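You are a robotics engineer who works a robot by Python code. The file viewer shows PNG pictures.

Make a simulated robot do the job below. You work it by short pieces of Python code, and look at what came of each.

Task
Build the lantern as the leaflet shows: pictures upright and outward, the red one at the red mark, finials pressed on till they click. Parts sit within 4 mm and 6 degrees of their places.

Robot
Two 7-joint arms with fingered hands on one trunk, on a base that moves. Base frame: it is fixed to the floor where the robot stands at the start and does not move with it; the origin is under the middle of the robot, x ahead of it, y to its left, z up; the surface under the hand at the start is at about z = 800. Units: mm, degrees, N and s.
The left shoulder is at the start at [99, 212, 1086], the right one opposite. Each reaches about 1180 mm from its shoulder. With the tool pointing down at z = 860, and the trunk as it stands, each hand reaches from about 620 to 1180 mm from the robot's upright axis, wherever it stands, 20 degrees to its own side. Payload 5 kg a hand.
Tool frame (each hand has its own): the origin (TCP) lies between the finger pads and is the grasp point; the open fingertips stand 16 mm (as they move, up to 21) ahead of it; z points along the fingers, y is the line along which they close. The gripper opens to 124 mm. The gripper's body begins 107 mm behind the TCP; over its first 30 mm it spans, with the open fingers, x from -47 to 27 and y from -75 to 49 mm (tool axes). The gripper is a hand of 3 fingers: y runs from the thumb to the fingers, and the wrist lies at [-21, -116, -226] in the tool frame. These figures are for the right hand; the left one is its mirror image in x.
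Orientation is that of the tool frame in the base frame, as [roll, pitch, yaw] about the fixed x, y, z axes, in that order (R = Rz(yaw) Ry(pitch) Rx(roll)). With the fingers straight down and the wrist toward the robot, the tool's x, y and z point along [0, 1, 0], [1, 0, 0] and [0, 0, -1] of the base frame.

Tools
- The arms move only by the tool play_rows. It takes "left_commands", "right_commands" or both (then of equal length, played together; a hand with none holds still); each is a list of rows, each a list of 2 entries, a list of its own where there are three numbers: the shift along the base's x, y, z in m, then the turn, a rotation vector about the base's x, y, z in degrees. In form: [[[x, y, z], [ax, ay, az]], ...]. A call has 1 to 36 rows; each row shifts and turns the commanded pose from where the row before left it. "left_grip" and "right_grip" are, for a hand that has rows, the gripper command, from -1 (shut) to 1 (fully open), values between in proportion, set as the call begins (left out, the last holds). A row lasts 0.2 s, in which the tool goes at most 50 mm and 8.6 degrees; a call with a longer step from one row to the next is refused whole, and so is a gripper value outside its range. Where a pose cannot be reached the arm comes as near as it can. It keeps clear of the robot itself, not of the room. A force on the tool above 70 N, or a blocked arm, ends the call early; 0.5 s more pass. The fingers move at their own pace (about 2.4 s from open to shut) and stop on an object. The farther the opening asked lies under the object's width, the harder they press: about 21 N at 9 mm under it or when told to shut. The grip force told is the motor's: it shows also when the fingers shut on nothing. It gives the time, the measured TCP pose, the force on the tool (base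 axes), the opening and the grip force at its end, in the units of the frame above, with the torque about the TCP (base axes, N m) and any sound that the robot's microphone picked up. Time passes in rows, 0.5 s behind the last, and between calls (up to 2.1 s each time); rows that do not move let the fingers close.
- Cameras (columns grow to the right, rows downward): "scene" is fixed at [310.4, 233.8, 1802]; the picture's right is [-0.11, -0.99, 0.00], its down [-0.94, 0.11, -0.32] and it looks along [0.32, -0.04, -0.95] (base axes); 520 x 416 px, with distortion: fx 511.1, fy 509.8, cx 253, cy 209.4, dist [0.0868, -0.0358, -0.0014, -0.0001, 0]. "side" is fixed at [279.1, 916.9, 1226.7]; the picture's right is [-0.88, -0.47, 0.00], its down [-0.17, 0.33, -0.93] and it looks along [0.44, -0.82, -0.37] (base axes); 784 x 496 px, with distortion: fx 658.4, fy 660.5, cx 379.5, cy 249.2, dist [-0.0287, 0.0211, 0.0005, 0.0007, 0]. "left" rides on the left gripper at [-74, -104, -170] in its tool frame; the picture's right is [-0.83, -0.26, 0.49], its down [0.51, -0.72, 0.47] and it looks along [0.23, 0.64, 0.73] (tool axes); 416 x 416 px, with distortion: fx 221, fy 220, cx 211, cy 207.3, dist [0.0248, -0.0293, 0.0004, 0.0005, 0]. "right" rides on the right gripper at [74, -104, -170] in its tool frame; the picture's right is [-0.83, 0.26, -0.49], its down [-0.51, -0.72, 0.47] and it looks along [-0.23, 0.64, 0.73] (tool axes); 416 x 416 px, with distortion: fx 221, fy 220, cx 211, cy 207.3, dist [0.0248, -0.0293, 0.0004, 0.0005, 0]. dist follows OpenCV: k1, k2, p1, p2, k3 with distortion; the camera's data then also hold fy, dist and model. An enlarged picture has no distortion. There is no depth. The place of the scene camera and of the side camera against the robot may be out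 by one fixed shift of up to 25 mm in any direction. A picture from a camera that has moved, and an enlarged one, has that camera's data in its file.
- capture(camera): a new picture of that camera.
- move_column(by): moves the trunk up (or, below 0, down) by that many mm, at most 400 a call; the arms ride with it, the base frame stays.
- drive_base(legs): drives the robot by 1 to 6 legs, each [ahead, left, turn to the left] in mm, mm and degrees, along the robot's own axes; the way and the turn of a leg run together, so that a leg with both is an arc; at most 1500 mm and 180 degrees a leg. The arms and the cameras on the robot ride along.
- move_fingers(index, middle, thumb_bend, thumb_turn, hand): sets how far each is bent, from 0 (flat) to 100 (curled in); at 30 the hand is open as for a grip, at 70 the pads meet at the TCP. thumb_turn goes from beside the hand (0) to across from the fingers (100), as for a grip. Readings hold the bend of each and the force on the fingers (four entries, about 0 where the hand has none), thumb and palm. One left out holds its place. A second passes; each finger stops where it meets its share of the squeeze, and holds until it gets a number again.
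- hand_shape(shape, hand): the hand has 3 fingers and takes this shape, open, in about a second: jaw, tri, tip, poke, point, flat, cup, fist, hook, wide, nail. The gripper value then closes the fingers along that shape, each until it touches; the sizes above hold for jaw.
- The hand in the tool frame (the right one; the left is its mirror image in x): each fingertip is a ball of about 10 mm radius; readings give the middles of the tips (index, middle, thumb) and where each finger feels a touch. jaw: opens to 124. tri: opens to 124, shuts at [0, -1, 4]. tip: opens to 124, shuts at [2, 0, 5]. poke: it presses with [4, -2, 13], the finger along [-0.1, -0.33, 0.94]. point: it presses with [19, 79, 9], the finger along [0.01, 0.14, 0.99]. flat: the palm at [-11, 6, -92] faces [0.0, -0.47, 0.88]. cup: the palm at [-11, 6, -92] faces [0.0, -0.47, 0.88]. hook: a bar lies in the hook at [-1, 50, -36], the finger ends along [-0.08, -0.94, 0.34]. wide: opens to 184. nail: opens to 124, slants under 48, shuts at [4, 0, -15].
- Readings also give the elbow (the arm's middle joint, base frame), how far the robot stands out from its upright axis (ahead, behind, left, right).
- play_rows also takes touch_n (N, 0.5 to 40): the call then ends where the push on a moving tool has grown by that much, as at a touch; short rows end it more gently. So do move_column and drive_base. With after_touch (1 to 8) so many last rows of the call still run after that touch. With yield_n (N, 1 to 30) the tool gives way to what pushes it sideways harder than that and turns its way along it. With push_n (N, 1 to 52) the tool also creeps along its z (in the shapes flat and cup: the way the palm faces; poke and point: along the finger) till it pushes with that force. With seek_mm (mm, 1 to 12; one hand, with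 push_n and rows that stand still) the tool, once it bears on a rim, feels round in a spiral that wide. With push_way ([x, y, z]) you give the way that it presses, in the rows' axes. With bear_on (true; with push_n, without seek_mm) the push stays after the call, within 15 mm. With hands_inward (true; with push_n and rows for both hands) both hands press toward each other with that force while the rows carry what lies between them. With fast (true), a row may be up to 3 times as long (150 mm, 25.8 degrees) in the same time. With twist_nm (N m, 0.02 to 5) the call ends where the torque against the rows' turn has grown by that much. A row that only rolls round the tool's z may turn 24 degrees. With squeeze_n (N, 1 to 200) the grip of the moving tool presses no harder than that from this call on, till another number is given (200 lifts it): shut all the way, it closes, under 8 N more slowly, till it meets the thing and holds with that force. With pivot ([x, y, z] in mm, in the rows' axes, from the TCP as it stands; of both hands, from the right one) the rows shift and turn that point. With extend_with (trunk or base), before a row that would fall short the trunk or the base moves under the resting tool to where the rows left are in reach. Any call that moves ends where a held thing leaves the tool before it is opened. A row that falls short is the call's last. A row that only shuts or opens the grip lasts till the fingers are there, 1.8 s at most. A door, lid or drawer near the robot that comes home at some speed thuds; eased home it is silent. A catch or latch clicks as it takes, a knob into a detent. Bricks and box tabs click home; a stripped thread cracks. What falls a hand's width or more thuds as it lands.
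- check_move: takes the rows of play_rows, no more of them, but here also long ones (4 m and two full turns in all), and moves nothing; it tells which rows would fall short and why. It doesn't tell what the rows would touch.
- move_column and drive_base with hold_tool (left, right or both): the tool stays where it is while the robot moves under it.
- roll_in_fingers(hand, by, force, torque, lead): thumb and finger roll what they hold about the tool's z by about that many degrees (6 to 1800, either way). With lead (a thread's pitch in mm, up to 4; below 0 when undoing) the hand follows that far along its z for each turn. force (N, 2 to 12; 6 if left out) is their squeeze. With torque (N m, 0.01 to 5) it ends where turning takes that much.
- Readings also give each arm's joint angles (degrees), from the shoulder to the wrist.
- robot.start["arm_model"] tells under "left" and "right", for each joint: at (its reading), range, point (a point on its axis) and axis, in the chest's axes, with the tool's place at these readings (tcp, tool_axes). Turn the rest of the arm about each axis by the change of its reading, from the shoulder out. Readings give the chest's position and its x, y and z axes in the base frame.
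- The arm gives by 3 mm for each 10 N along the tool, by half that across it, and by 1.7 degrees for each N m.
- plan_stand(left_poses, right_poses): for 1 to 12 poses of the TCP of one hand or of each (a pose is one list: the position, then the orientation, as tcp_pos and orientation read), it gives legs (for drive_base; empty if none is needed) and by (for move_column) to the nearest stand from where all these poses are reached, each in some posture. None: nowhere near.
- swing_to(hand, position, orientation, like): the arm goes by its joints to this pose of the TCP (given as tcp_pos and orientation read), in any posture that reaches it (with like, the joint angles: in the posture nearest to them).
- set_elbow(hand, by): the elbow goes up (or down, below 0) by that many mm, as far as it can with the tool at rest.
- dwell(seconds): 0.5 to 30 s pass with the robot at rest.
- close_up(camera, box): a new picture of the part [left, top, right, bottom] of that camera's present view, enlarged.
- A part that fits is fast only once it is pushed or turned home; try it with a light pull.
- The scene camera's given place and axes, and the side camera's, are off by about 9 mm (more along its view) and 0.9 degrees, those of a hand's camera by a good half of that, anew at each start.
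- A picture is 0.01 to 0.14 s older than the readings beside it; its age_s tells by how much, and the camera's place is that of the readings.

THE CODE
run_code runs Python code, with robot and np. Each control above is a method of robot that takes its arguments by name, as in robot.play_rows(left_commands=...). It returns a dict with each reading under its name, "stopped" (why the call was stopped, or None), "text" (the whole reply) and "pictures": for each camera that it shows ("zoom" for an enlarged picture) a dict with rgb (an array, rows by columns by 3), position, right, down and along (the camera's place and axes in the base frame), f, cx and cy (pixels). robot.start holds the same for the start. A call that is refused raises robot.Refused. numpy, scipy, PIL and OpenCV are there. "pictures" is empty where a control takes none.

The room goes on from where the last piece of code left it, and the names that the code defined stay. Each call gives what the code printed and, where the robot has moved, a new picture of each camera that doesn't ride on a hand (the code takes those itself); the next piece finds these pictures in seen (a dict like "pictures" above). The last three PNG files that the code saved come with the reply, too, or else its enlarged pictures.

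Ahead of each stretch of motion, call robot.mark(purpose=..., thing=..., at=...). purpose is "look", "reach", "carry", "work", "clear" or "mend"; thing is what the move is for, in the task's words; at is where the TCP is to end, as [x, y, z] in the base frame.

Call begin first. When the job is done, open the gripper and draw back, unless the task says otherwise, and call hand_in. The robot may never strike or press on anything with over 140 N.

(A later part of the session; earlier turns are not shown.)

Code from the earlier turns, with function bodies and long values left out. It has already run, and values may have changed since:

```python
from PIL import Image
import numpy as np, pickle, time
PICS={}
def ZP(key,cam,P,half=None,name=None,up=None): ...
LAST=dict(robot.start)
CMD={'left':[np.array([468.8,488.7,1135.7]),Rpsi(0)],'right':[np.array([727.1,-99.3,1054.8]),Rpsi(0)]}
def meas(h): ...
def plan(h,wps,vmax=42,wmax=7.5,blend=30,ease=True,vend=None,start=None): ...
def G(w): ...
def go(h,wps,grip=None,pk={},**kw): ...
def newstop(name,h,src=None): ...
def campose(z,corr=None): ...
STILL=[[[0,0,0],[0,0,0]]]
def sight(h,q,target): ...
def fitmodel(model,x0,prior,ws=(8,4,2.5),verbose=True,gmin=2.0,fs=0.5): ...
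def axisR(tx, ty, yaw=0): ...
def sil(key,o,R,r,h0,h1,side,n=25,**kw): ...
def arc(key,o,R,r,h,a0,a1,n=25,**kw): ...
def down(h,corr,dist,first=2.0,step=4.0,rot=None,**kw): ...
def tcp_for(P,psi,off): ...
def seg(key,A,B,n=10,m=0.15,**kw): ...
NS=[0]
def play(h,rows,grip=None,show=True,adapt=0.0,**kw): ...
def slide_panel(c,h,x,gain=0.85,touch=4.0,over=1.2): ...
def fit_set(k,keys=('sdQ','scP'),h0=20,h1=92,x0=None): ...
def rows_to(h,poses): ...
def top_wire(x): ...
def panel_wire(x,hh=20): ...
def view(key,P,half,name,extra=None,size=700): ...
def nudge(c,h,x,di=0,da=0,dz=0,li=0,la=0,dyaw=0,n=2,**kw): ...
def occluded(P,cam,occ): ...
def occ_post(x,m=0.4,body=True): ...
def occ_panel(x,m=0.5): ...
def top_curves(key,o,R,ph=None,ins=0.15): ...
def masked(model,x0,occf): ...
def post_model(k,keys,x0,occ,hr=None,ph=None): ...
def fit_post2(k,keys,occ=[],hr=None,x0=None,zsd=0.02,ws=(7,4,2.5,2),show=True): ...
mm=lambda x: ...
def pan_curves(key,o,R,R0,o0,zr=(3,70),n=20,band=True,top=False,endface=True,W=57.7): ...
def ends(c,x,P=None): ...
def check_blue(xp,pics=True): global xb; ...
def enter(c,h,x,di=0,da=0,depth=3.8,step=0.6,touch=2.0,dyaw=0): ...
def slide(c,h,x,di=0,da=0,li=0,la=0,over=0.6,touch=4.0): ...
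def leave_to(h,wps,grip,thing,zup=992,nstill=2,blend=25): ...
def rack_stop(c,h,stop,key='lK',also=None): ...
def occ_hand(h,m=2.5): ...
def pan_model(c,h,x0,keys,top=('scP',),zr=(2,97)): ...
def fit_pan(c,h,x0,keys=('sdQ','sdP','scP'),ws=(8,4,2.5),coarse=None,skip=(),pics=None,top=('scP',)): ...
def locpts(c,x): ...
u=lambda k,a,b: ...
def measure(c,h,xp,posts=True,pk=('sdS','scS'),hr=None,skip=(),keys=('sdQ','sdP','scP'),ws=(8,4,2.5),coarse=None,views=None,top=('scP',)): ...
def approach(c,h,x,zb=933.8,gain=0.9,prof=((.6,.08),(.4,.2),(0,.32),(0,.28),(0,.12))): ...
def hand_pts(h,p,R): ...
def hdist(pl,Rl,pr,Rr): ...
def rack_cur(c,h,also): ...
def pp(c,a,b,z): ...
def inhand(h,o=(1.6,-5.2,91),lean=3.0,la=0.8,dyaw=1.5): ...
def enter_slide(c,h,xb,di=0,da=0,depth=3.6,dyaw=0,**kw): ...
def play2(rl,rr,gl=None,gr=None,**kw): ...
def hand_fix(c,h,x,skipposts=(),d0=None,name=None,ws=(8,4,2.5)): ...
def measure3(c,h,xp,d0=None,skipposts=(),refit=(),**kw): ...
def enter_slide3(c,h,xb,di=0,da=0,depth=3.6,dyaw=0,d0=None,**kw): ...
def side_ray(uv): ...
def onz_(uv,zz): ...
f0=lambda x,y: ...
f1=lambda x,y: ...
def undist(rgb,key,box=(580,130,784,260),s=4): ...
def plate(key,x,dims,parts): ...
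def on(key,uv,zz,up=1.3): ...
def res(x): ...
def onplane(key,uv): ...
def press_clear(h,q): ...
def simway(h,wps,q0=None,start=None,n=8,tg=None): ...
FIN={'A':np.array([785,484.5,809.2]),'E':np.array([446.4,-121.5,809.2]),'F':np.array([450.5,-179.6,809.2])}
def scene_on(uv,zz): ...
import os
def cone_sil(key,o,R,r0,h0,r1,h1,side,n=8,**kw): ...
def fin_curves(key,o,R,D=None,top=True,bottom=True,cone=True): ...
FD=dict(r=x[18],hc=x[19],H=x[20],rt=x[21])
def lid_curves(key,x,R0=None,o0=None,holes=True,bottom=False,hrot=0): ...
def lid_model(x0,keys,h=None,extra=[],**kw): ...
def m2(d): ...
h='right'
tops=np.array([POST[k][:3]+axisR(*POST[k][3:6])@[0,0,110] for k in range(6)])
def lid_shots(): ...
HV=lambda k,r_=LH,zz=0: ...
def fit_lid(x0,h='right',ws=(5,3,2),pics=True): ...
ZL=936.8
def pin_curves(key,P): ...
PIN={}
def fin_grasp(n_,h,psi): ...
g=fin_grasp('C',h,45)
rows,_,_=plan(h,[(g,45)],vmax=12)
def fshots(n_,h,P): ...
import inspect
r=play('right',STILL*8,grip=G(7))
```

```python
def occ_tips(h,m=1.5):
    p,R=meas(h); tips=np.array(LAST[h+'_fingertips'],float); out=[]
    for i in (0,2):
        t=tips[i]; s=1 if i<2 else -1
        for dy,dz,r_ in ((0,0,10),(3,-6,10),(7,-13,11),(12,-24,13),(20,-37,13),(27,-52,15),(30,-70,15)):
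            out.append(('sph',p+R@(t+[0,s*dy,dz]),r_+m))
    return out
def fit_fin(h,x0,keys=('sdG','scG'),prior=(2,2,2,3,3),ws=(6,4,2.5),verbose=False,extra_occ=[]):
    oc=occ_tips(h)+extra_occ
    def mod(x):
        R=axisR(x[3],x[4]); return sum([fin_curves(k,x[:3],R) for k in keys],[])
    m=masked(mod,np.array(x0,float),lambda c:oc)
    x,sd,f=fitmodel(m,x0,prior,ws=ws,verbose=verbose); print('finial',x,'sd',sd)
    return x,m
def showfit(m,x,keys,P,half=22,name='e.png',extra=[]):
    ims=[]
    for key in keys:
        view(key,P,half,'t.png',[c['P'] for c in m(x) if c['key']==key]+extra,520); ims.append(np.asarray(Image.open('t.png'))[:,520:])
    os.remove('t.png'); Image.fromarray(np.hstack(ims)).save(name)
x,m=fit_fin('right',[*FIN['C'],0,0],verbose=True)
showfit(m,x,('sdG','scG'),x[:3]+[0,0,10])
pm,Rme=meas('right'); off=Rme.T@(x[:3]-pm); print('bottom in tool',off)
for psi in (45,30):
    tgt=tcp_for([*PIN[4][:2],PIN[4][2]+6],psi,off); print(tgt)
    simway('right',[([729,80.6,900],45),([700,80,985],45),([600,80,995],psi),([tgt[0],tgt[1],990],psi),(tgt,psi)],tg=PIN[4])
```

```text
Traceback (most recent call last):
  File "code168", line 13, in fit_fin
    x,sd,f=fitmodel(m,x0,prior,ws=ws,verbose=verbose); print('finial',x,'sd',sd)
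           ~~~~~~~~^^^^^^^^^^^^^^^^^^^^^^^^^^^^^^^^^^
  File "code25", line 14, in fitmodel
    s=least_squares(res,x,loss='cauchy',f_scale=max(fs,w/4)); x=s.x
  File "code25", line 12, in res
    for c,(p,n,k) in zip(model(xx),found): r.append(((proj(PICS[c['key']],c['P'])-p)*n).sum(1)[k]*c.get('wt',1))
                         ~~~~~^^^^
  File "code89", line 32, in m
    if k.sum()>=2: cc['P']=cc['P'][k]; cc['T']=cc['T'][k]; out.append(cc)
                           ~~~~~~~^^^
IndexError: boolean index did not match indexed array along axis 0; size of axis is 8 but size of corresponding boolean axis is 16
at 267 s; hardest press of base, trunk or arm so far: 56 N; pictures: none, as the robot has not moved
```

```python
def fin_curves2(key,o,R):
    if key[:2]=='sc':
        return [sil(key,o,R,FD['r'],1.2,FD['hc']-1,s,8,along=1) for s in (1,-1)]+[arc(key,o,R,FD['r']-.1,0.1,-75,75,16,along=1),arc(key,o,R,FD['r']-.1,FD['hc'],115,245,14,along=1),arc(key,o,R,FD['rt'],FD['H'],0,330,12,along=0,ws=.6,wt=.6)]
    return fin_curves(key,o,R)
def fit_fin(h,x0,keys=('sdG','scG'),prior=(2,2,2,3,3),ws=(6,4,2.5),verbose=False,extra_occ=[]):
    oc=(occ_tips(h) if h else [])+extra_occ
    def mod(x):
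        R=axisR(x[3],x[4]); return sum([fin_curves2(k,x[:3],R) for k in keys],[])
    m=masked(mod,np.array(x0,float),lambda c:oc)
    x,sd,f=fitmodel(m,x0,prior,ws=ws,verbose=verbose); print('finial',x,'sd',sd)
    return x,m
x,m=fit_fin('right',[*FIN['C'],0,0],verbose=True)
showfit(m,x,('sdG','scG'),x[:3]+[0,0,10])
pm,Rme=meas('right'); off=Rme.T@(x[:3]-pm); print('bottom in tool',off)
for psi in (45,30):
    tgt=tcp_for([*PIN[4][:2],PIN[4][2]+6],psi,off); print(tgt)
    simway('right',[([729,80.6,900],45),([700,80,985],45),([600,80,995],psi),([tgt[0],tgt[1],990],psi),(tgt,psi)],tg=PIN[4])
```

```text
sdG sil+1 5/10 in med -0.78
    sdG cone+1 7/8 in med 0.13
    sdG cone-1 4/4 in med 0.37
    sdG arc0 10/16 in med -0.66
    sdG arc20 7/10 in med -0.62
    scG sil-1 2/4 in med 1.21
    scG arc0 10/13 in med 0.04
    scG arc14 6/10 in med 0.79
    scG arc20 7/12 in med 0.01
finial [728.45  81.58 808.5    3.66   1.95] sd [0.14 0.18 0.09 0.66 0.79]
bottom in tool [ 1.69  0.28 17.21]
[552.41  77.79 969.19]
[729.  81. 900.] 20 [ 116.   17. -116.   73.   91.  -30.   15.] sealer 538 lantern 117 press 151 cabinet 230 ([182, 145], array([ 389., -322., 1294.]))
[700.  80. 985.] 20 [ 123.   21. -116.   82.   90.  -34.   20.] sealer 550 lantern 170 press 174 cabinet 207 ([243, 152], array([ 377., -349., 1354.]))
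[600.  80. 995.] 20 [ 129.   25. -119.  100.   75.  -34.   42.] sealer 572 lantern 220 press 207 cabinet 179 ([242, 102], array([ 356., -385., 1393.]))
[552.  78. 990.] 20 [ 129.   27. -119.  108.   68.  -37.   51.] sealer 588 lantern 224 press 214 cabinet 167 ([244, 95], array([ 349., -401., 1394.]))
[552.  78. 969.] 20 [ 127.   27. -120.  108.   65.  -36.   52.] sealer 592 lantern 209 press 205 cabinet 167 ([225, 91], array([ 353., -399., 1380.]))
[552.01  77.58 969.19]
[729.  81. 900.] 20 [ 116.   17. -116.   73.   91.  -30.   15.] sealer 538 lantern 117 press 151 cabinet 230 ([182, 145], array([ 389., -322., 1294.]))
[700.  80. 985.] 20 [ 123.   21. -116.   82.   90.  -34.   20.] sealer 550 lantern 170 press 174 cabinet 207 ([243, 152], array([ 377., -349., 1354.]))
[600.  80. 995.] 20 [ 130.   23. -120.  103.   64.  -42.   66.] sealer 569 lantern 215 press 213 cabinet 192 ([236, 77], array([ 359., -371., 1403.]))
[552.  78. 990.] 20 [ 130.   25. -120.  110.   58.  -45.   73.] sealer 574 lantern 218 press 231 cabinet 180 ([242, 76], array([ 353., -385., 1403.]))
[552.  78. 969.] 20 [ 128.   25. -120.  110.   56.  -45.   74.] sealer 580 lantern 205 press 222 cabinet 180 ([224, 73], array([ 358., -383., 1389.]))
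at 267 s; hardest press of base, trunk or arm so far: 56 N; pictures: e.png
```

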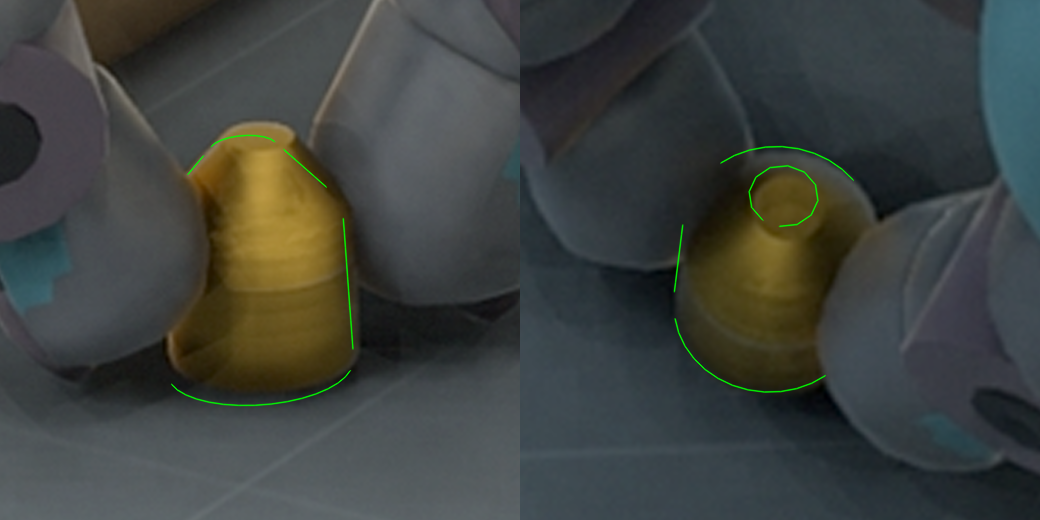

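```python
off=np.array([1.2,0.8,16.6])
tgt=tcp_for([*PIN[4][:2],PIN[4][2]+5],45,off)-[0.3,0,1.2]; print(tgt)
robot.mark(purpose='carry',thing='finial',at=[float(round(v)) for v in tgt])
p0=CMD['right'][0]
r=go('right',[([p0[0],p0[1],890],45),([690,80,985],45),([tgt[0]+15,tgt[1],992],45),(tgt,45)],pk=dict(blend=25))
print(r['right_fingertips'],r['right_finger forces'],r.get('right_touch'),r['right_elbow'])
s=fshots('C','right',PIN[4]+[0,0,8])
```

```text
[551.4   77.77 966.38]
t=269.2 stopped=None
 right pos [552.3, 76.2, 967.9] ori [179.6, -0.1, 134.8] F [-0.3, 0.3, -0.2] T [-0.03, 0.0, -0.02] w 13.8 gf 15.9 q [126.5, 27.6, -118.9, 107.7, 63.7, -36.3, 52.3]
  meas-cmd [ 0.9  -1.57  1.52] [ 0.35 -0.21 -0.2 ]
[[2.3, 14.4, 4.9], [-12.2, -1.7, -70.7], [0.8, -15.5, 3.1]] [13.4, 0.0, 0.0, 0.1, 13.6, 0.0] [[2.8, 9.0, 4.3], None, [2.0, -6.4, 3.1]] [353.2, -403.1, 1373.4]
at 269 s; hardest press of base, trunk or arm so far: 56 N; pictures: scene, side, d.png
```

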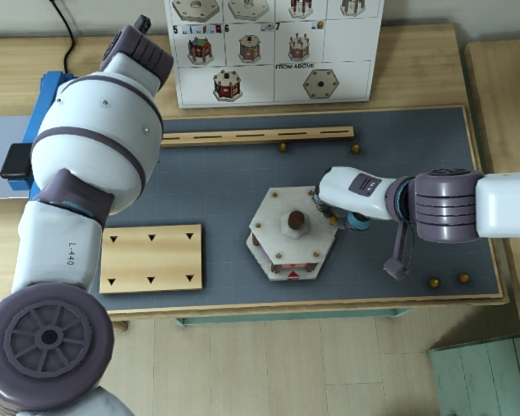

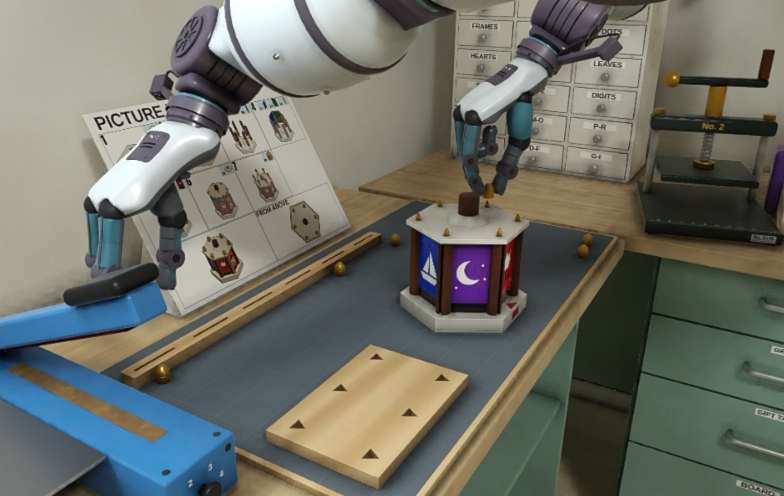

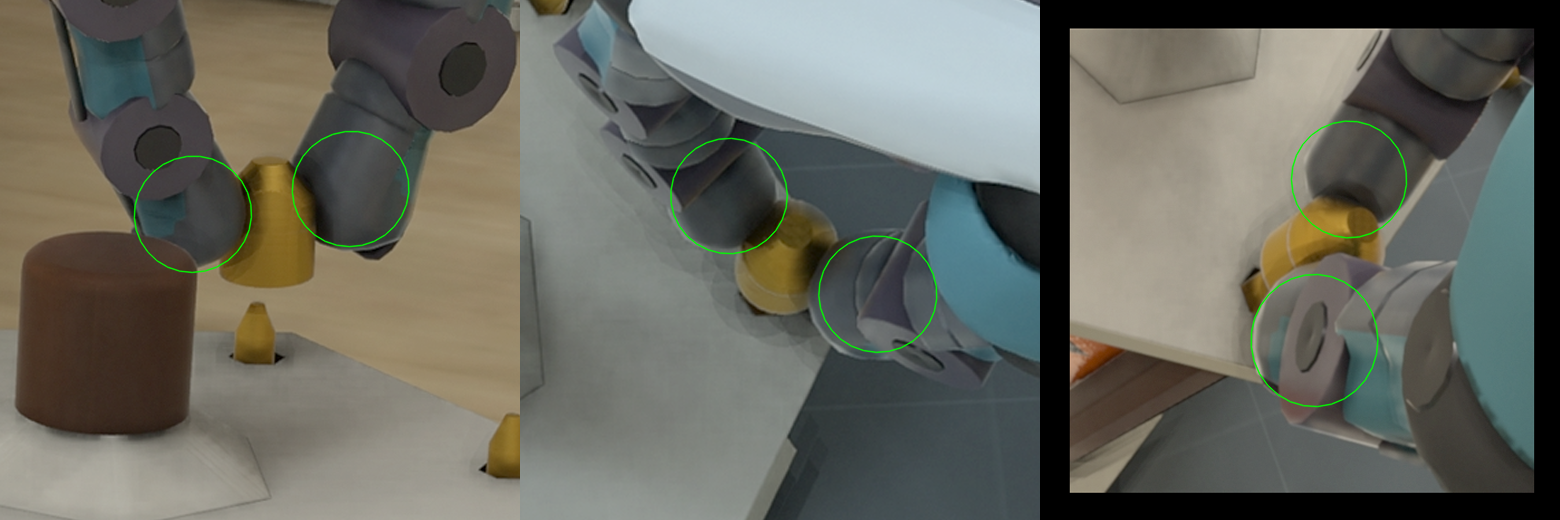

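```python
GOLD=lambda A:100*(A[...,0]*0.5+A[...,1]*0.5-A[...,2])/(A[...,0]+A[...,1]+A[...,2]+25)*2
def fit_fin(h,x0,keys=('sdG','scG'),prior=(2,2,2,3,3),ws=(6,4,2.5),verbose=False,extra_occ=[],fn=GOLD):
    oc=(occ_tips(h,0.5) if h else [])+extra_occ
    def mod(x):
        R=axisR(x[3],x[4]); out=sum([fin_curves2(k,x[:3],R) for k in keys],[])
        for c in out:
            if not (c['key'][:2]=='sc' and c['nm']=='arc20'): c['fn']=fn
        return out
    m=masked(mod,np.array(x0,float),lambda c:oc)
    x,sd,f=fitmodel(m,x0,prior,ws=ws,verbose=verbose,gmin=1.0); print('finial',x,'sd',sd)
    return x,m
def pin_wire(P):
    t=np.linspace(0,2*np.pi,24); ring=lambda r,z:np.stack([P[0]+r*np.cos(t),P[1]+r*np.sin(t),z+0*t],1)
    return [ring(1.4,P[2]),ring(3.4,ZL)]
pm,Rme=meas('right'); x0=[*(pm+Rme@off),0,0]; print(x0)
x,m=fit_fin('right',x0,verbose=True)
showfit(m,x,('sdG','scG'),x[:3]+[0,0,3],half=25,extra=pin_wire(PIN[4]))
print('off from pin',x[:3]-PIN[4],'in tool',Rme.T@(x[:3]-pm))
```

```text
[np.float64(552.0839067647477), np.float64(77.71738710169102), np.float64(951.3081092066847), 0, 0]
Traceback (most recent call last):
  File "code171", line 10, in fit_fin
    x,sd,f=fitmodel(m,x0,prior,ws=ws,verbose=verbose,gmin=1.0); print('finial',x,'sd',sd)
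           ~~~~~~~~^^^^^^^^^^^^^^^^^^^^^^^^^^^^^^^^^^^^^^^^^^^
  File "code25", line 14, in fitmodel
    s=least_squares(res,x,loss='cauchy',f_scale=max(fs,w/4)); x=s.x
  File "code25", line 12, in res
    for c,(p,n,k) in zip(model(xx),found): r.append(((proj(PICS[c['key']],c['P'])-p)*n).sum(1)[k]*c.get('wt',1))
                         ~~~~~^^^^
  File "code89", line 32, in m
    if k.sum()>=2: cc['P']=cc['P'][k]; cc['T']=cc['T'][k]; out.append(cc)
                           ~~~~~~~^^^
IndexError: boolean index did not match indexed array along axis 0; size of axis is 16 but size of corresponding boolean axis is 8
at 269 s; hardest press of base, trunk or arm so far: 56 N; pictures: none, as the robot has not moved
```

```python
def cone_sil2(key,o,R,r0,h0,r1,h1,side,n=8,**kw):
    c_=(campose(PICS[key])[0]-o)@R; k=(r0-r1)/(h1-h0); ha=h0+r0/k; D=np.hypot(*c_[:2]); b=np.arctan2(c_[1],c_[0]); q=np.clip(k*(ha-c_[2])/D,-.97,.97)
    t=b+side*np.arccos(q); e=np.array([np.cos(t),np.sin(t),0])
    return [seg(key,o+R@(e*r0+[0,0,h0]),o+R@(e*r1+[0,0,h1]),n,0.15,nm='cone%+d'%side,along=1,**kw)]
def fin_curves2(key,o,R):
    D=FD
    if key[:2]=='sc':
        return [sil(key,o,R,FD['r'],1.2,FD['hc']-1,s,8,along=1) for s in (1,-1)]+[arc(key,o,R,FD['r']-.1,0.1,-75,75,16,along=1),arc(key,o,R,FD['r']-.1,FD['hc'],115,245,14,along=1),arc(key,o,R,FD['rt'],FD['H'],0,330,12,along=0,ws=.6,wt=.6)]
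    out=[sil(key,o,R,D['r'],1.2,D['hc']-1,s,14,along=1) for s in (1,-1)]
    out+=cone_sil2(key,o,R,D['r'],D['hc'],D['rt'],D['H'],1)+cone_sil2(key,o,R,D['r'],D['hc'],D['rt'],D['H'],-1)
    out.append(arc(key,o,R,D['r']-.1,0.1,-75,75,16,along=1)); out.append(arc(key,o,R,D['rt'],D['H'],110,250,10,along=0,ws=.7))
    return out
x,m=fit_fin('right',x0,verbose=True,ws=(5,3,2.5))
showfit(m,x,('sdG','scG'),x[:3]+[0,0,3],half=25,extra=pin_wire(PIN[4]))
print('off from pin',x[:3]-PIN[4],'in tool',Rme.T@(x[:3]-pm))
```

```text
sdG sil+1 13/14 in med -0.19
    sdG cone+1 8/8 in med 0.35
    sdG cone-1 1/2 in med -0.99
    sdG arc0 9/16 in med 0.87
    sdG arc20 10/10 in med 0.44
    scG arc0 11/13 in med 0.52
    scG arc14 1/12 in med 1.71
    scG arc20 11/12 in med -0.30
finial [550.58  78.81 950.97   2.86  -3.49] sd [0.07 0.1  0.05 0.39 0.44]
off from pin [-0.84 -0.38  4.99] in tool [ 3.03  0.5  16.94]
at 269 s; hardest press of base, trunk or arm so far: 56 N; pictures: e.png
```

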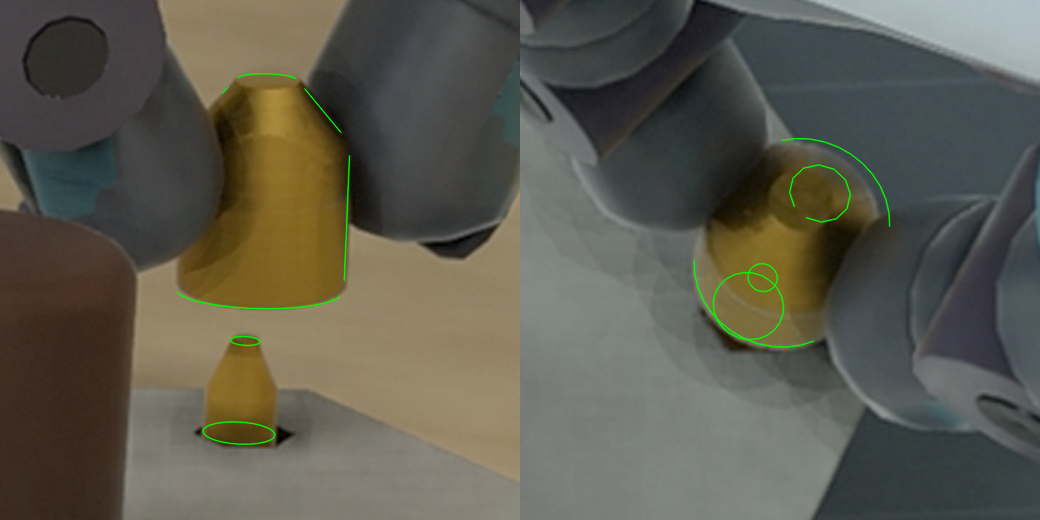

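```python
robot.mark(purpose='work',thing='finial',at=[552,78,953])
r=down('right',(1.0,0.5),14,first=2.0,step=1.5,touch_n=4)
print(r['right_fingertips'],r['right_finger forces'],r.get('right_touch')); print(r['text'][:300])
s=fshots('C','right',PIN[4]+[0,0,4])
```

```text
t=271.4 stopped=None
 right pos [551.6, 78.2, 953.8] ori [179.6, 0.0, 134.9] F [0.2, -0.2, 1.5] T [0.01, 0.04, 0.01] w 14.8 gf 19.2 q [125.0, 27.1, -119.5, 107.0, 61.9, -35.6, 53.3]
  meas-cmd [-0.8  -0.07  1.42] [ 0.28 -0.28 -0.1 ]
[[2.8, 15.0, 3.7], [-12.2, -1.7, -70.7], [0.0, -15.1, 2.7]] [14.6, 0.0, 0.0, 0.0, 14.7, 0.0] [[3.2, 8.2, 3.2], None, [0.6, -7.7, 3.4]]
time: 271.4
left_tcp_pos: [785.6, 485.9, 928.2]
left_orientation: [179.8, 0.0, 176.8]
left_wrist_force: [0.1, -0.7, -0.2]
left_wrist_torque: [0.02, 0.01, 0.01]
left_width: 27.9
left_gripper_force: 0.0
left_shape: jaw
left_bend: [62.0, 62.0, 61.0, 100.0]
left_finger forces: [0.0, 0.1, 0.0, 0.1, 0.0,
at 271 s; hardest press of base, trunk or arm so far: 56 N; pictures: scene, side, d.png
```

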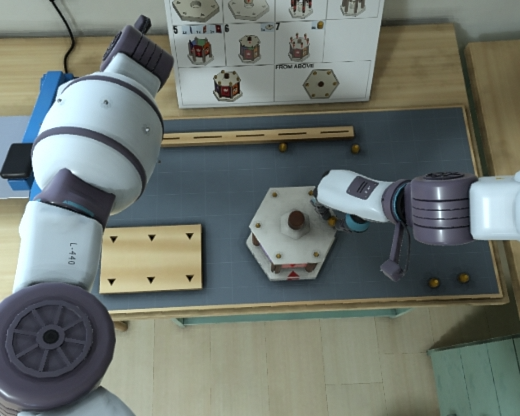

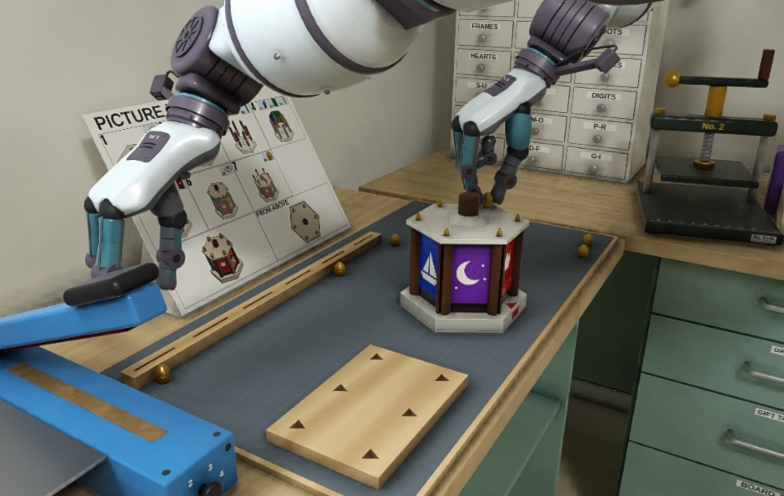

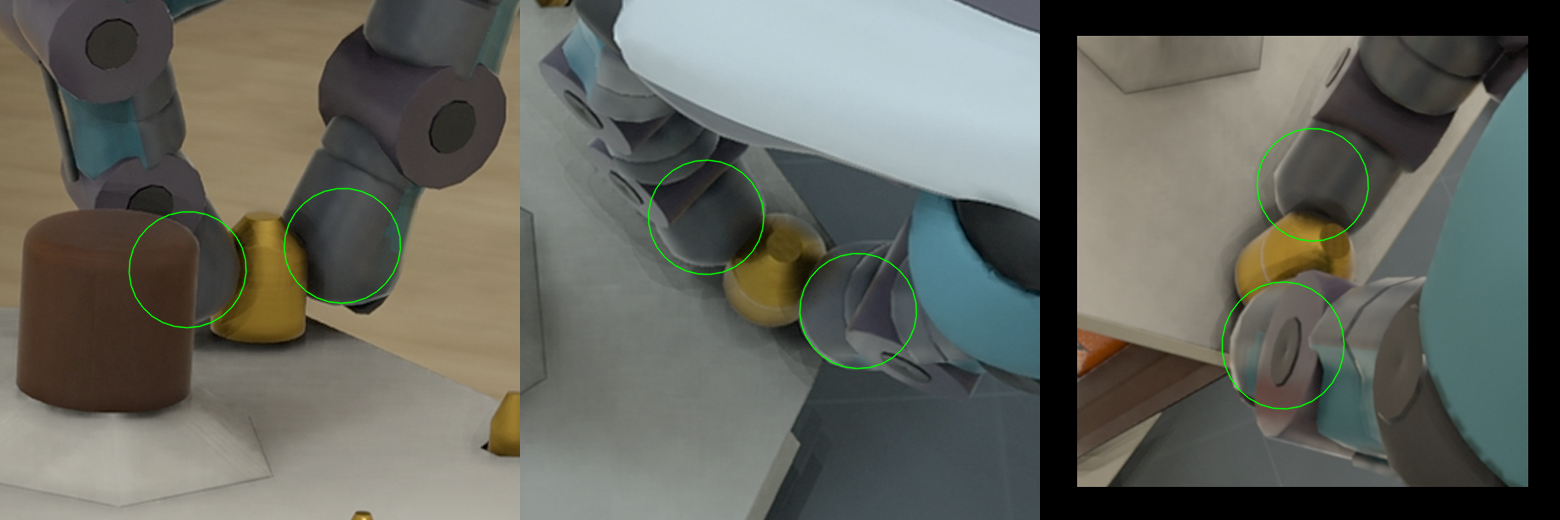

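```python
x,m=fit_fin('right',[*PIN[4][:2],938,0,0],keys=('sdG',),verbose=True,ws=(5,3,2.5),prior=(1,0.3,2,2,1))
showfit(m,x,('sdG','scG'),x[:3]+[0,0,8],half=20,extra=pin_wire(PIN[4]))
print(x[2]-ZL)
```

```text
sdG sil+1 12/14 in med 0.14
    sdG cone+1 8/8 in med 0.13
    sdG cone-1 3/3 in med -0.25
    sdG arc0 16/16 in med -0.01
    sdG arc20 10/10 in med -0.10
finial [551.5   79.2  937.24   0.4   -1.17] sd [0.12 0.3  0.12 0.44 0.81]
0.44248042686331246
at 271 s; hardest press of base, trunk or arm so far: 56 N; pictures: e.png
```

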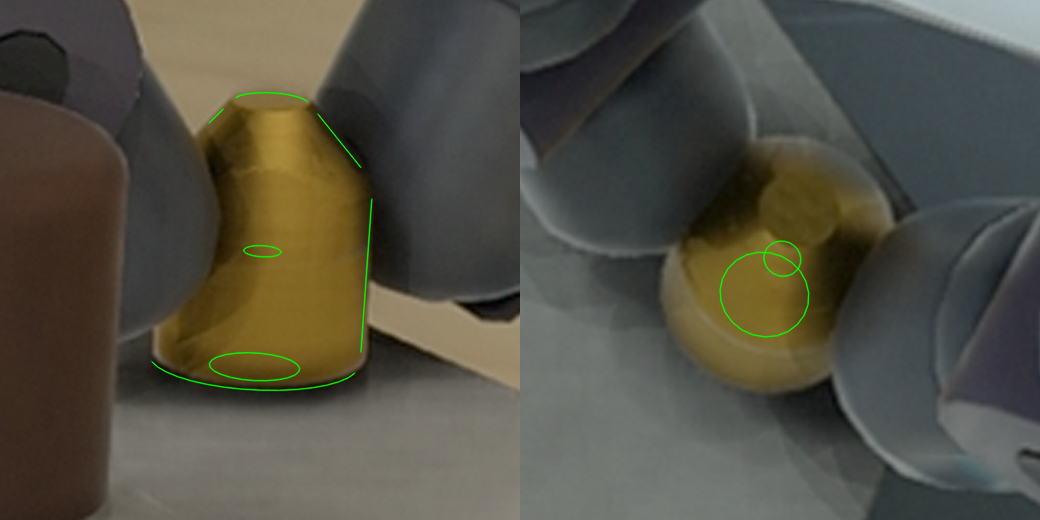

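```python
r=play('right',STILL*5,push_n=15)
print(r['right_fingertips'],r['right_finger forces'],r.get('right_touch')); print(r['text'])
s=fshots('C','right',PIN[4]+[0,0,4])
```

```text
t=272.8 stopped=None
 right pos [553.2, 78.8, 951.2] ori [179.2, -0.2, 135.0] F [-0.3, -0.8, 12.7] T [0.1, -0.04, -0.02] w 17.2 gf 21.0 q [124.4, 27.2, -119.2, 106.8, 60.8, -35.5, 53.8]
  meas-cmd [0.8  0.53 0.  ] [ 0.71 -0.42 -0.  ]
   heard snap
[[3.0, 13.4, 3.2], [-12.2, -1.7, -70.7], [0.2, -16.0, 2.1]] [21.6, 0.1, 0.0, 0.1, 18.3, 0.0] [[3.7, 10.0, 7.5], None, [-0.2, -7.8, 4.1]]
time: 272.8
left_tcp_pos: [784.8, 487.1, 929.5]
left_orientation: [179.8, 0.0, 176.8]
left_wrist_force: [0.4, 0.6, 1.2]
left_mean force: [0.15, -0.06, 0.01]
left_wrist_torque: [0.01, 0.01, 0.0]
left_width: 27.9
left_gripper_force: 0.0
left_shape: jaw
left_bend: [62.0, 62.0, 61.0, 100.0]
left_finger forces: [0.0, 0.0, 0.1, 0.0, 0.1, 0.0]
left_fingertips: [[-7.7, 22.3, 4.7], [15.9, 23.1, 3.8], [-0.5, -24.5, 3.2]]
left_joint angles: [114.1, 32.2, -117.0, 50.0, 71.7, -81.6, 110.1]
left_elbow: [341.8, 441.2, 1285.6]
right_tcp_pos: [553.2, 78.8, 951.2]
right_orientation: [179.2, -0.2, 135.0]
right_wrist_force: [-0.3, -0.8, 12.7]
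right_mean force: [0.44, -0.23, 10.51]
right_wrist_torque: [0.1, -0.04, -0.02]
right_width: 17.2
right_gripper_force: 21.0
right_shape: tip
right_bend: [68.0, 100.0, 65.0, 100.0]
right_finger forces: [21.6, 0.1, 0.0, 0.1, 18.3, 0.0]
right_fingertips: [[3.0, 13.4, 3.2], [-12.2, -1.7, -70.7], [0.2, -16.0, 2.1]]
right_touch: [[3.7, 10.0, 7.5], -, [-0.2, -7.8, 4.1]]
right_joint angles: [124.4, 27.2, -119.2, 106.8, 60.8, -35.5, 53.8]
right_elbow: [354.4, -400.2, 1364.2]
right joints allow a turn about the tool's z of: [140.0, -10.0]
trunk travel left (down, up): [-476.0, 87.0]
robot x, y, heading: [-135.3, 1.9, 0.2]
stands out: [1007.0, 260.0, 556.0, 490.0]
chest position: [-99.8, 0.5, 1296.9]
chest axes: [[0.9246, 0.0033, -0.381], [-0.0035, 1.0, 0.0002], [0.381, 0.0011, 0.9246]]
heard: snap
hardest press of base, trunk or arm so far: 56 N
stops so far: 1
at 273 s; hardest press of base, trunk or arm so far: 56 N; pictures: scene, side, d.png
```

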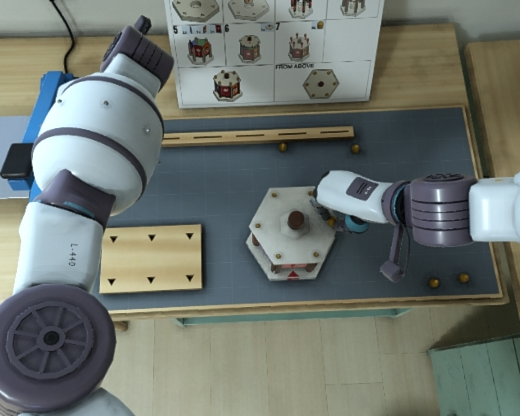

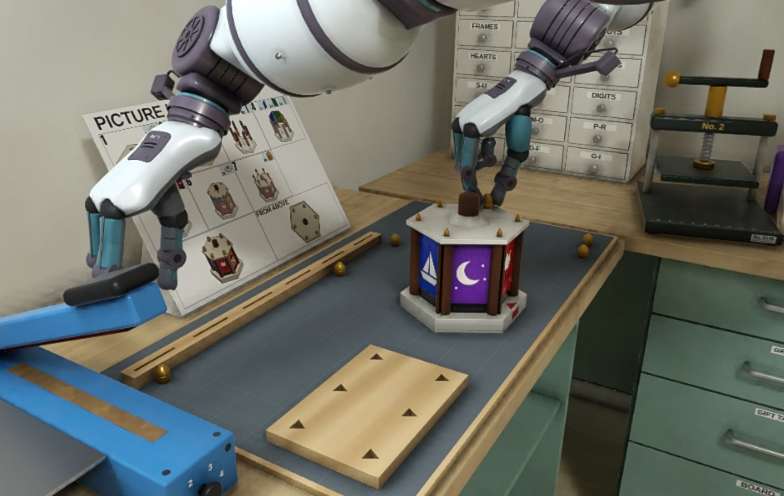

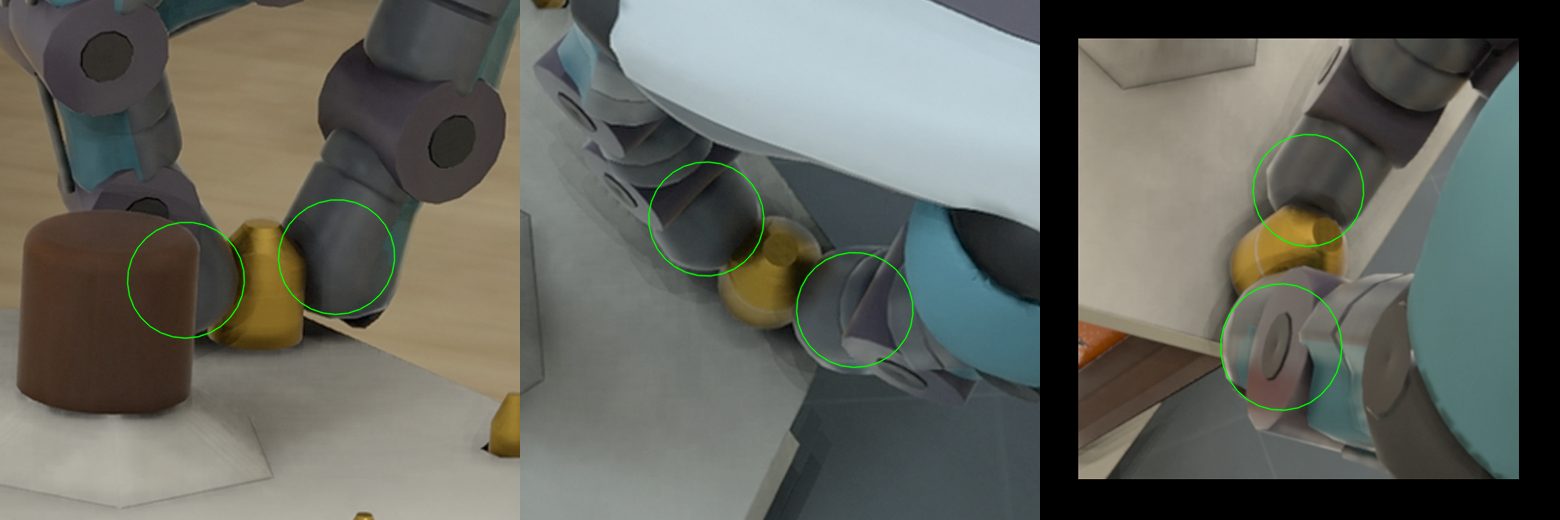

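```python
x,m=fit_fin('right',[*PIN[4][:2],936.8,0,0],keys=('sdG',),verbose=False,ws=(5,3,2.5),prior=(1,0.3,2,2,1))
print(x[2]-ZL)
c=robot.capture(camera='right'); print(c['text'][:900])
```

```text
finial [552.02  79.16 935.66   0.52  -5.58] sd [0.12 0.3  0.12 0.42 0.77]
-1.137161845741275
taken
at 273 s; hardest press of base, trunk or arm so far: 56 N; pictures: none, as the robot has not moved
```

```python
r=play('right',[[[0,0,0.001],[0,0,0]]]*2+STILL*2)
print(r['right_mean force'],r['right_fingertips'],r['right_finger forces'],r.get('right_touch'))
```

```text
t=273.7 stopped=None
 right pos [553.3, 78.6, 951.3] ori [179.3, -0.2, 135.0] F [-0.1, -0.3, 10.8] T [0.06, -0.08, 0.05] w 16.9 gf 20.9 q [124.4, 27.2, -119.1, 106.8, 61.0, -35.6, 53.5]
  meas-cmd [ 0.9   0.33 -1.9 ] [ 0.64 -0.35 -0.  ]
[-0.27, 0.05, 10.73] [[3.0, 13.4, 3.2], [-12.2, -1.7, -70.7], [0.2, -16.0, 2.1]] [21.9, 0.0, 0.1, 0.0, 18.0, 0.0] [[3.8, 9.0, 6.5], None, [1.2, -6.8, 3.3]]
at 274 s; hardest press of base, trunk or arm so far: 56 N; pictures: scene, side
```

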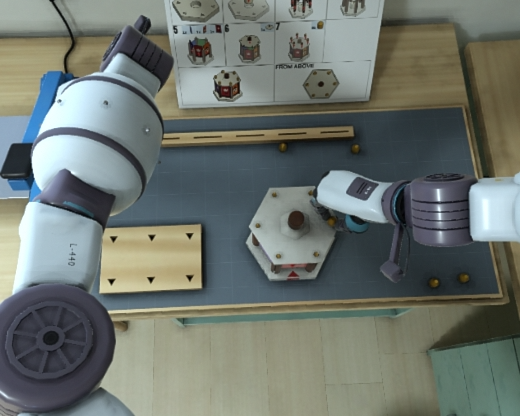

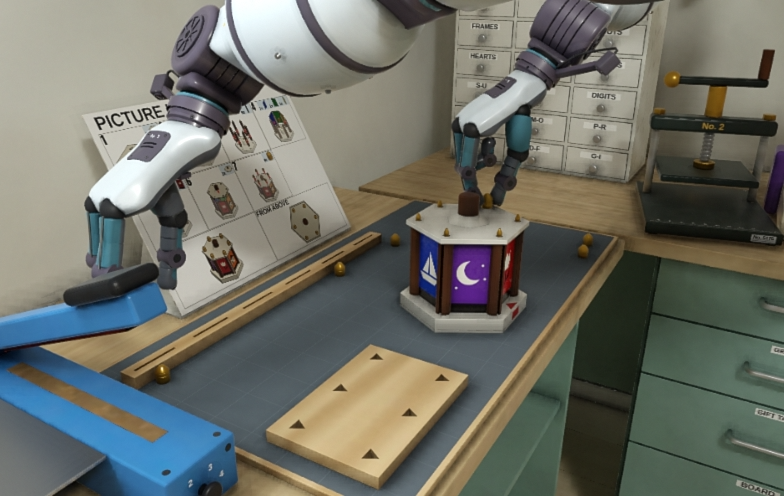

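```python
r=play('right',[[[0,0,0.0008],[0,0,0]]]*9,touch_n=11.5)
print(r['text'][:260]); print(r['right_fingertips'],r['right_finger forces'],r.get('right_touch'))
s=fshots('C','right',PIN[4]+[0,0,4])
x,m=fit_fin('right',[*PIN[4][:2],936.3,0,0],keys=('sdG',),verbose=False,ws=(5,3,2.5),prior=(1,0.3,2,2,1))
print(x[2]-ZL)
```

```text
t=275.9 stopped=None
 right pos [552.3, 77.1, 952.6] ori [179.6, -0.1, 134.9] F [0.6, 0.8, -1.6] T [-0.01, -0.04, -0.02] w 16.0 gf 21.1 q [124.6, 27.3, -119.1, 107.0, 61.7, -35.9, 53.1]
  meas-cmd [-0.1  -1.17 -7.8 ] [ 0.35 -0.21 -0.1 ]
time: 275.9
left_tcp_pos: [786.2, 486.3, 930.3]
left_orientation: [179.8, 0.0, 176.8]
left_wrist_force: [0.0, 1.3, -0.3]
left_wrist_torque: [-0.01, 0.03, 0.02]
left_width: 27.9
left_gripper_force: 0.0
left_shape: jaw
left_bend: [62.0, 62.0, 61.0, 100.0]
left_f
[[3.0, 13.4, 3.2], [-12.2, -1.7, -70.7], [-0.2, -16.0, 2.3]] [16.6, 0.0, 0.1, 0.0, 16.3, 0.0] [[3.3, 7.6, 4.1], None, [0.9, -8.6, 3.0]]
finial [551.33  79.16 936.42   1.01  -5.88] sd [0.13 0.3  0.11 0.43 0.72]
-0.37507073420272263
at 276 s; hardest press of base, trunk or arm so far: 56 N; pictures: scene, side, d.png
```

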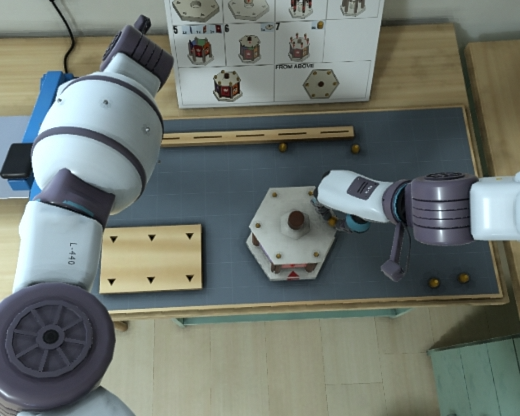

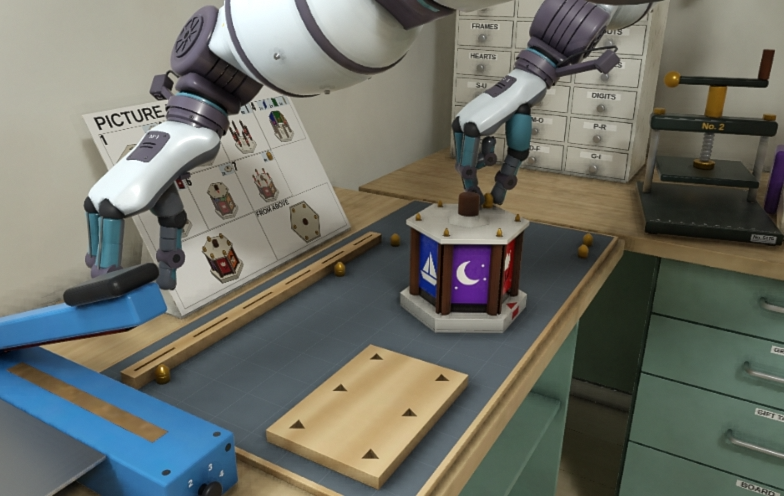

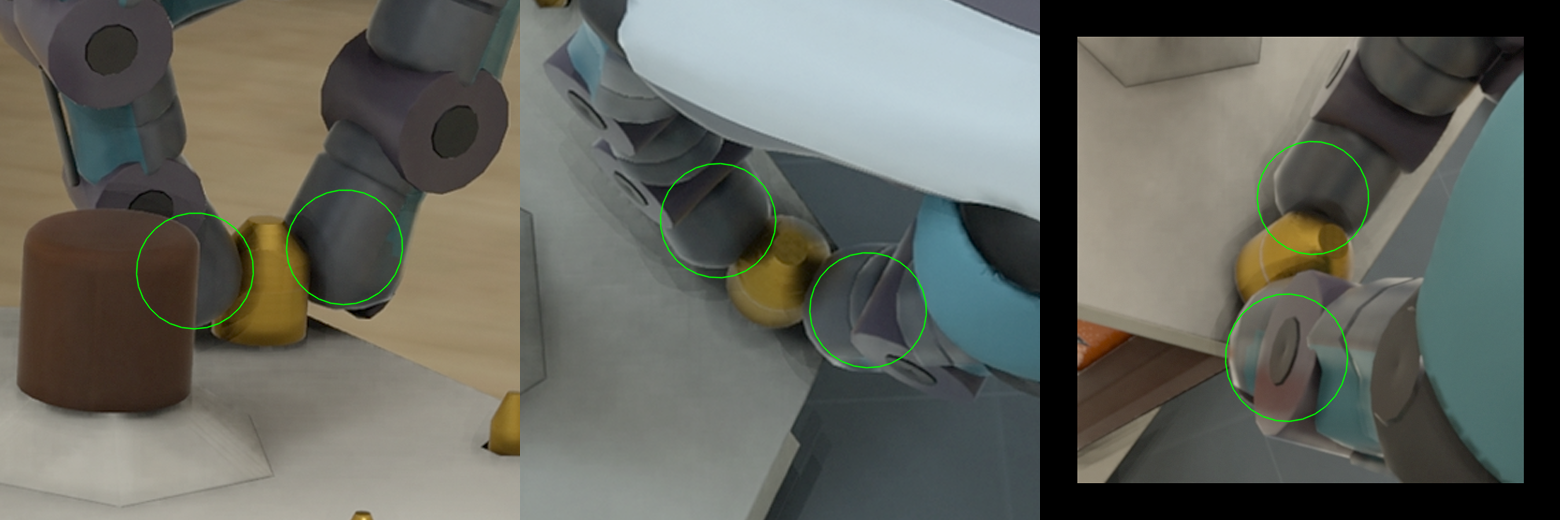

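```python
CMD['right'][0]=np.array([552.4,78.3,951.6])
r=play('right',[[[0,0,0.00075],[0,0,0]]]*2+STILL*2)
print(r['right_mean force'],r['right_fingertips'],r['right_finger forces'],r.get('right_touch'))
s=fshots('C','right',PIN[4]+[0,0,4])
x,m=fit_fin('right',[*PIN[4][:2],936.5,0,0],keys=('sdG',),verbose=False,ws=(5,3,2.5),prior=(1,0.3,2,2,1))
print(x[2]-ZL); showfit(m,x,('sdG','scG'),x[:3]+[0,0,8],half=30)
```

```text
t=276.8 stopped=None
 right pos [551.5, 76.9, 955.0] ori [179.6, -0.1, 134.9] F [1.4, -0.2, -0.8] T [0.03, -0.01, -0.01] w 15.9 gf 21.3 q [124.8, 27.4, -119.0, 107.2, 61.7, -36.0, 53.1]
  meas-cmd [-0.9 -1.4  1.9] [ 0.35 -0.21 -0.1 ]
[0.4, 0.61, -1.55] [[3.0, 13.4, 3.2], [-12.2, -1.7, -70.7], [-0.2, -16.0, 2.3]] [16.5, 0.1, 0.0, 0.0, 16.3, 0.0] [[3.5, 8.0, 4.2], None, [0.4, -7.9, 3.3]]
finial [550.94  79.17 937.72  -4.32  -0.03] sd [0.12 0.3  0.13 0.65 0.98]
0.9179151929486125
at 277 s; hardest press of base, trunk or arm so far: 56 N; pictures: scene, side, d.png, e.png
```

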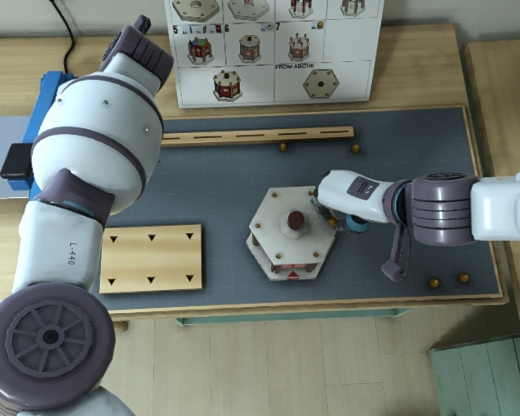

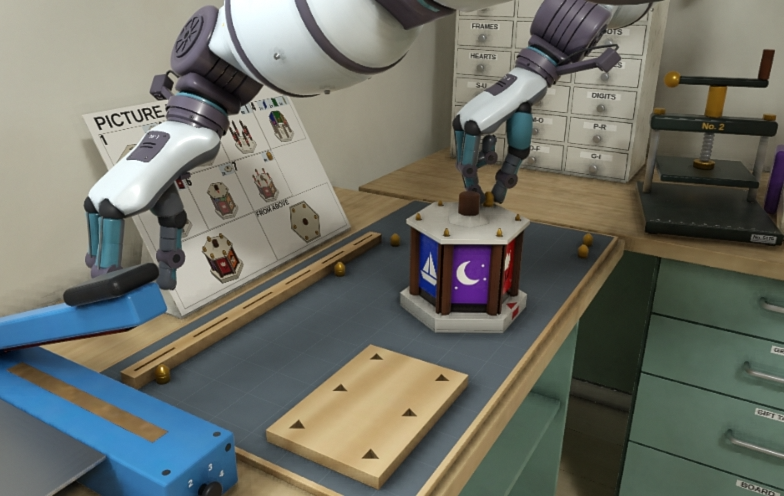

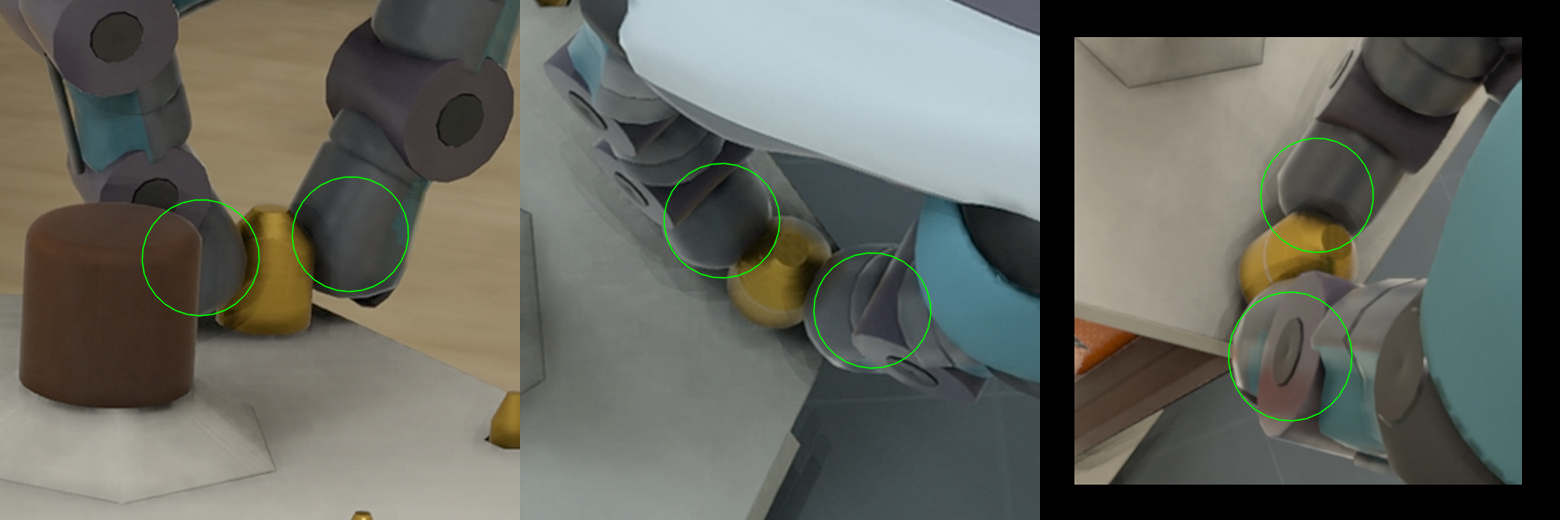

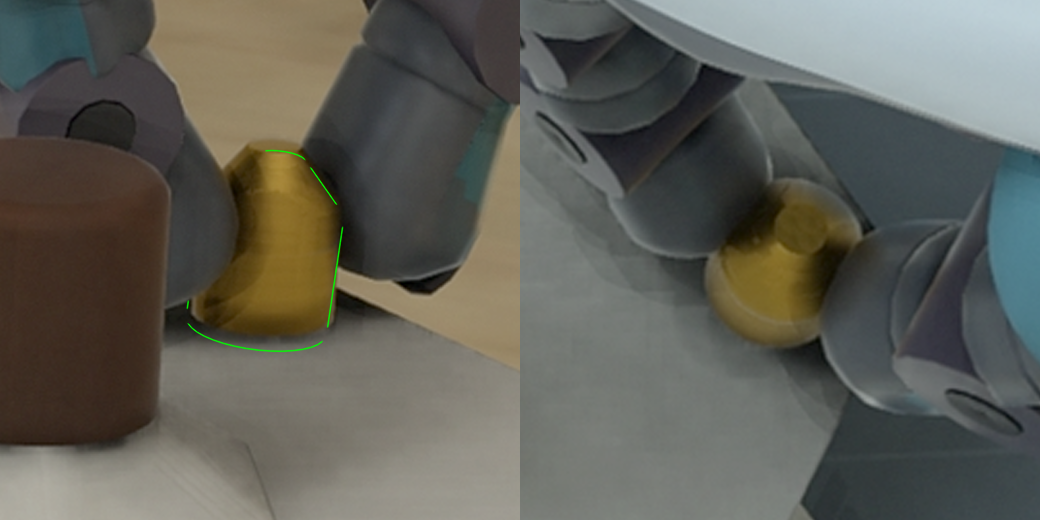

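```python
r=play('right',[[[0.0002,0.0003,-0.0012],[0,0,0]]]*3+STILL*2)
print(r['right_mean force'],r['right_fingertips'],r['right_finger forces'],r.get('right_touch'))
s=fshots('C','right',PIN[4]+[0,0,4])
gD=fin_grasp('D','right',60); print(gD)
p0=CMD['right'][0]
wD=[([p0[0],p0[1],985],45),([670,15,985],55),([gD[0],gD[1],890],60),(gD+[0,0,0],60)]
simway('right',wD,tg=FIN['D'])
```

```text
t=277.9 stopped=None
 right pos [553.9, 78.0, 952.4] ori [179.6, -0.1, 134.9] F [0.7, 0.2, 2.1] T [0.05, 0.0, -0.02] w 15.8 gf 21.2 q [124.4, 27.2, -119.0, 106.8, 61.7, -35.9, 53.0]
  meas-cmd [ 0.9 -1.2  2.9] [ 0.35 -0.21 -0.1 ]
[-0.07, -0.36, 1.09] [[3.0, 13.4, 3.2], [-12.2, -1.7, -70.7], [1.1, -14.7, 3.3]] [17.4, 0.1, 0.0, 0.0, 17.5, 0.0] [[3.3, 7.0, 3.8], None, [0.8, -7.8, 2.7]]
[744.42 -17.06 824.8 ]
[553.  79. 985.] 20 [ 128.   27. -119.  107.   67.  -37.   50.] sealer 587 lantern 196 press 196 cabinet 167 ([353, 81], array([ 350., -400., 1387.]))
[670.  15. 985.] 20 [ 123.   29. -115.   87.  101.  -33.   -1.] sealer 600 lantern 224 press 176 cabinet 155 ([354, 124], array([ 350., -413., 1352.]))
[744. -17. 890.] 20 [ 109.   25. -107.   67.  112.  -38.  -29.] sealer 643 lantern 243 press 102 cabinet 156 ([276, 146], array([ 367., -381., 1250.]))
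[744. -17. 825.] 20 [ 103.   23. -106.   62.  112.  -35.  -33.] sealer 650 lantern 211 press 83 cabinet 181 ([218, 123], array([ 367., -366., 1209.]))
at 278 s; hardest press of base, trunk or arm so far: 56 N; pictures: scene, side, d.png
```

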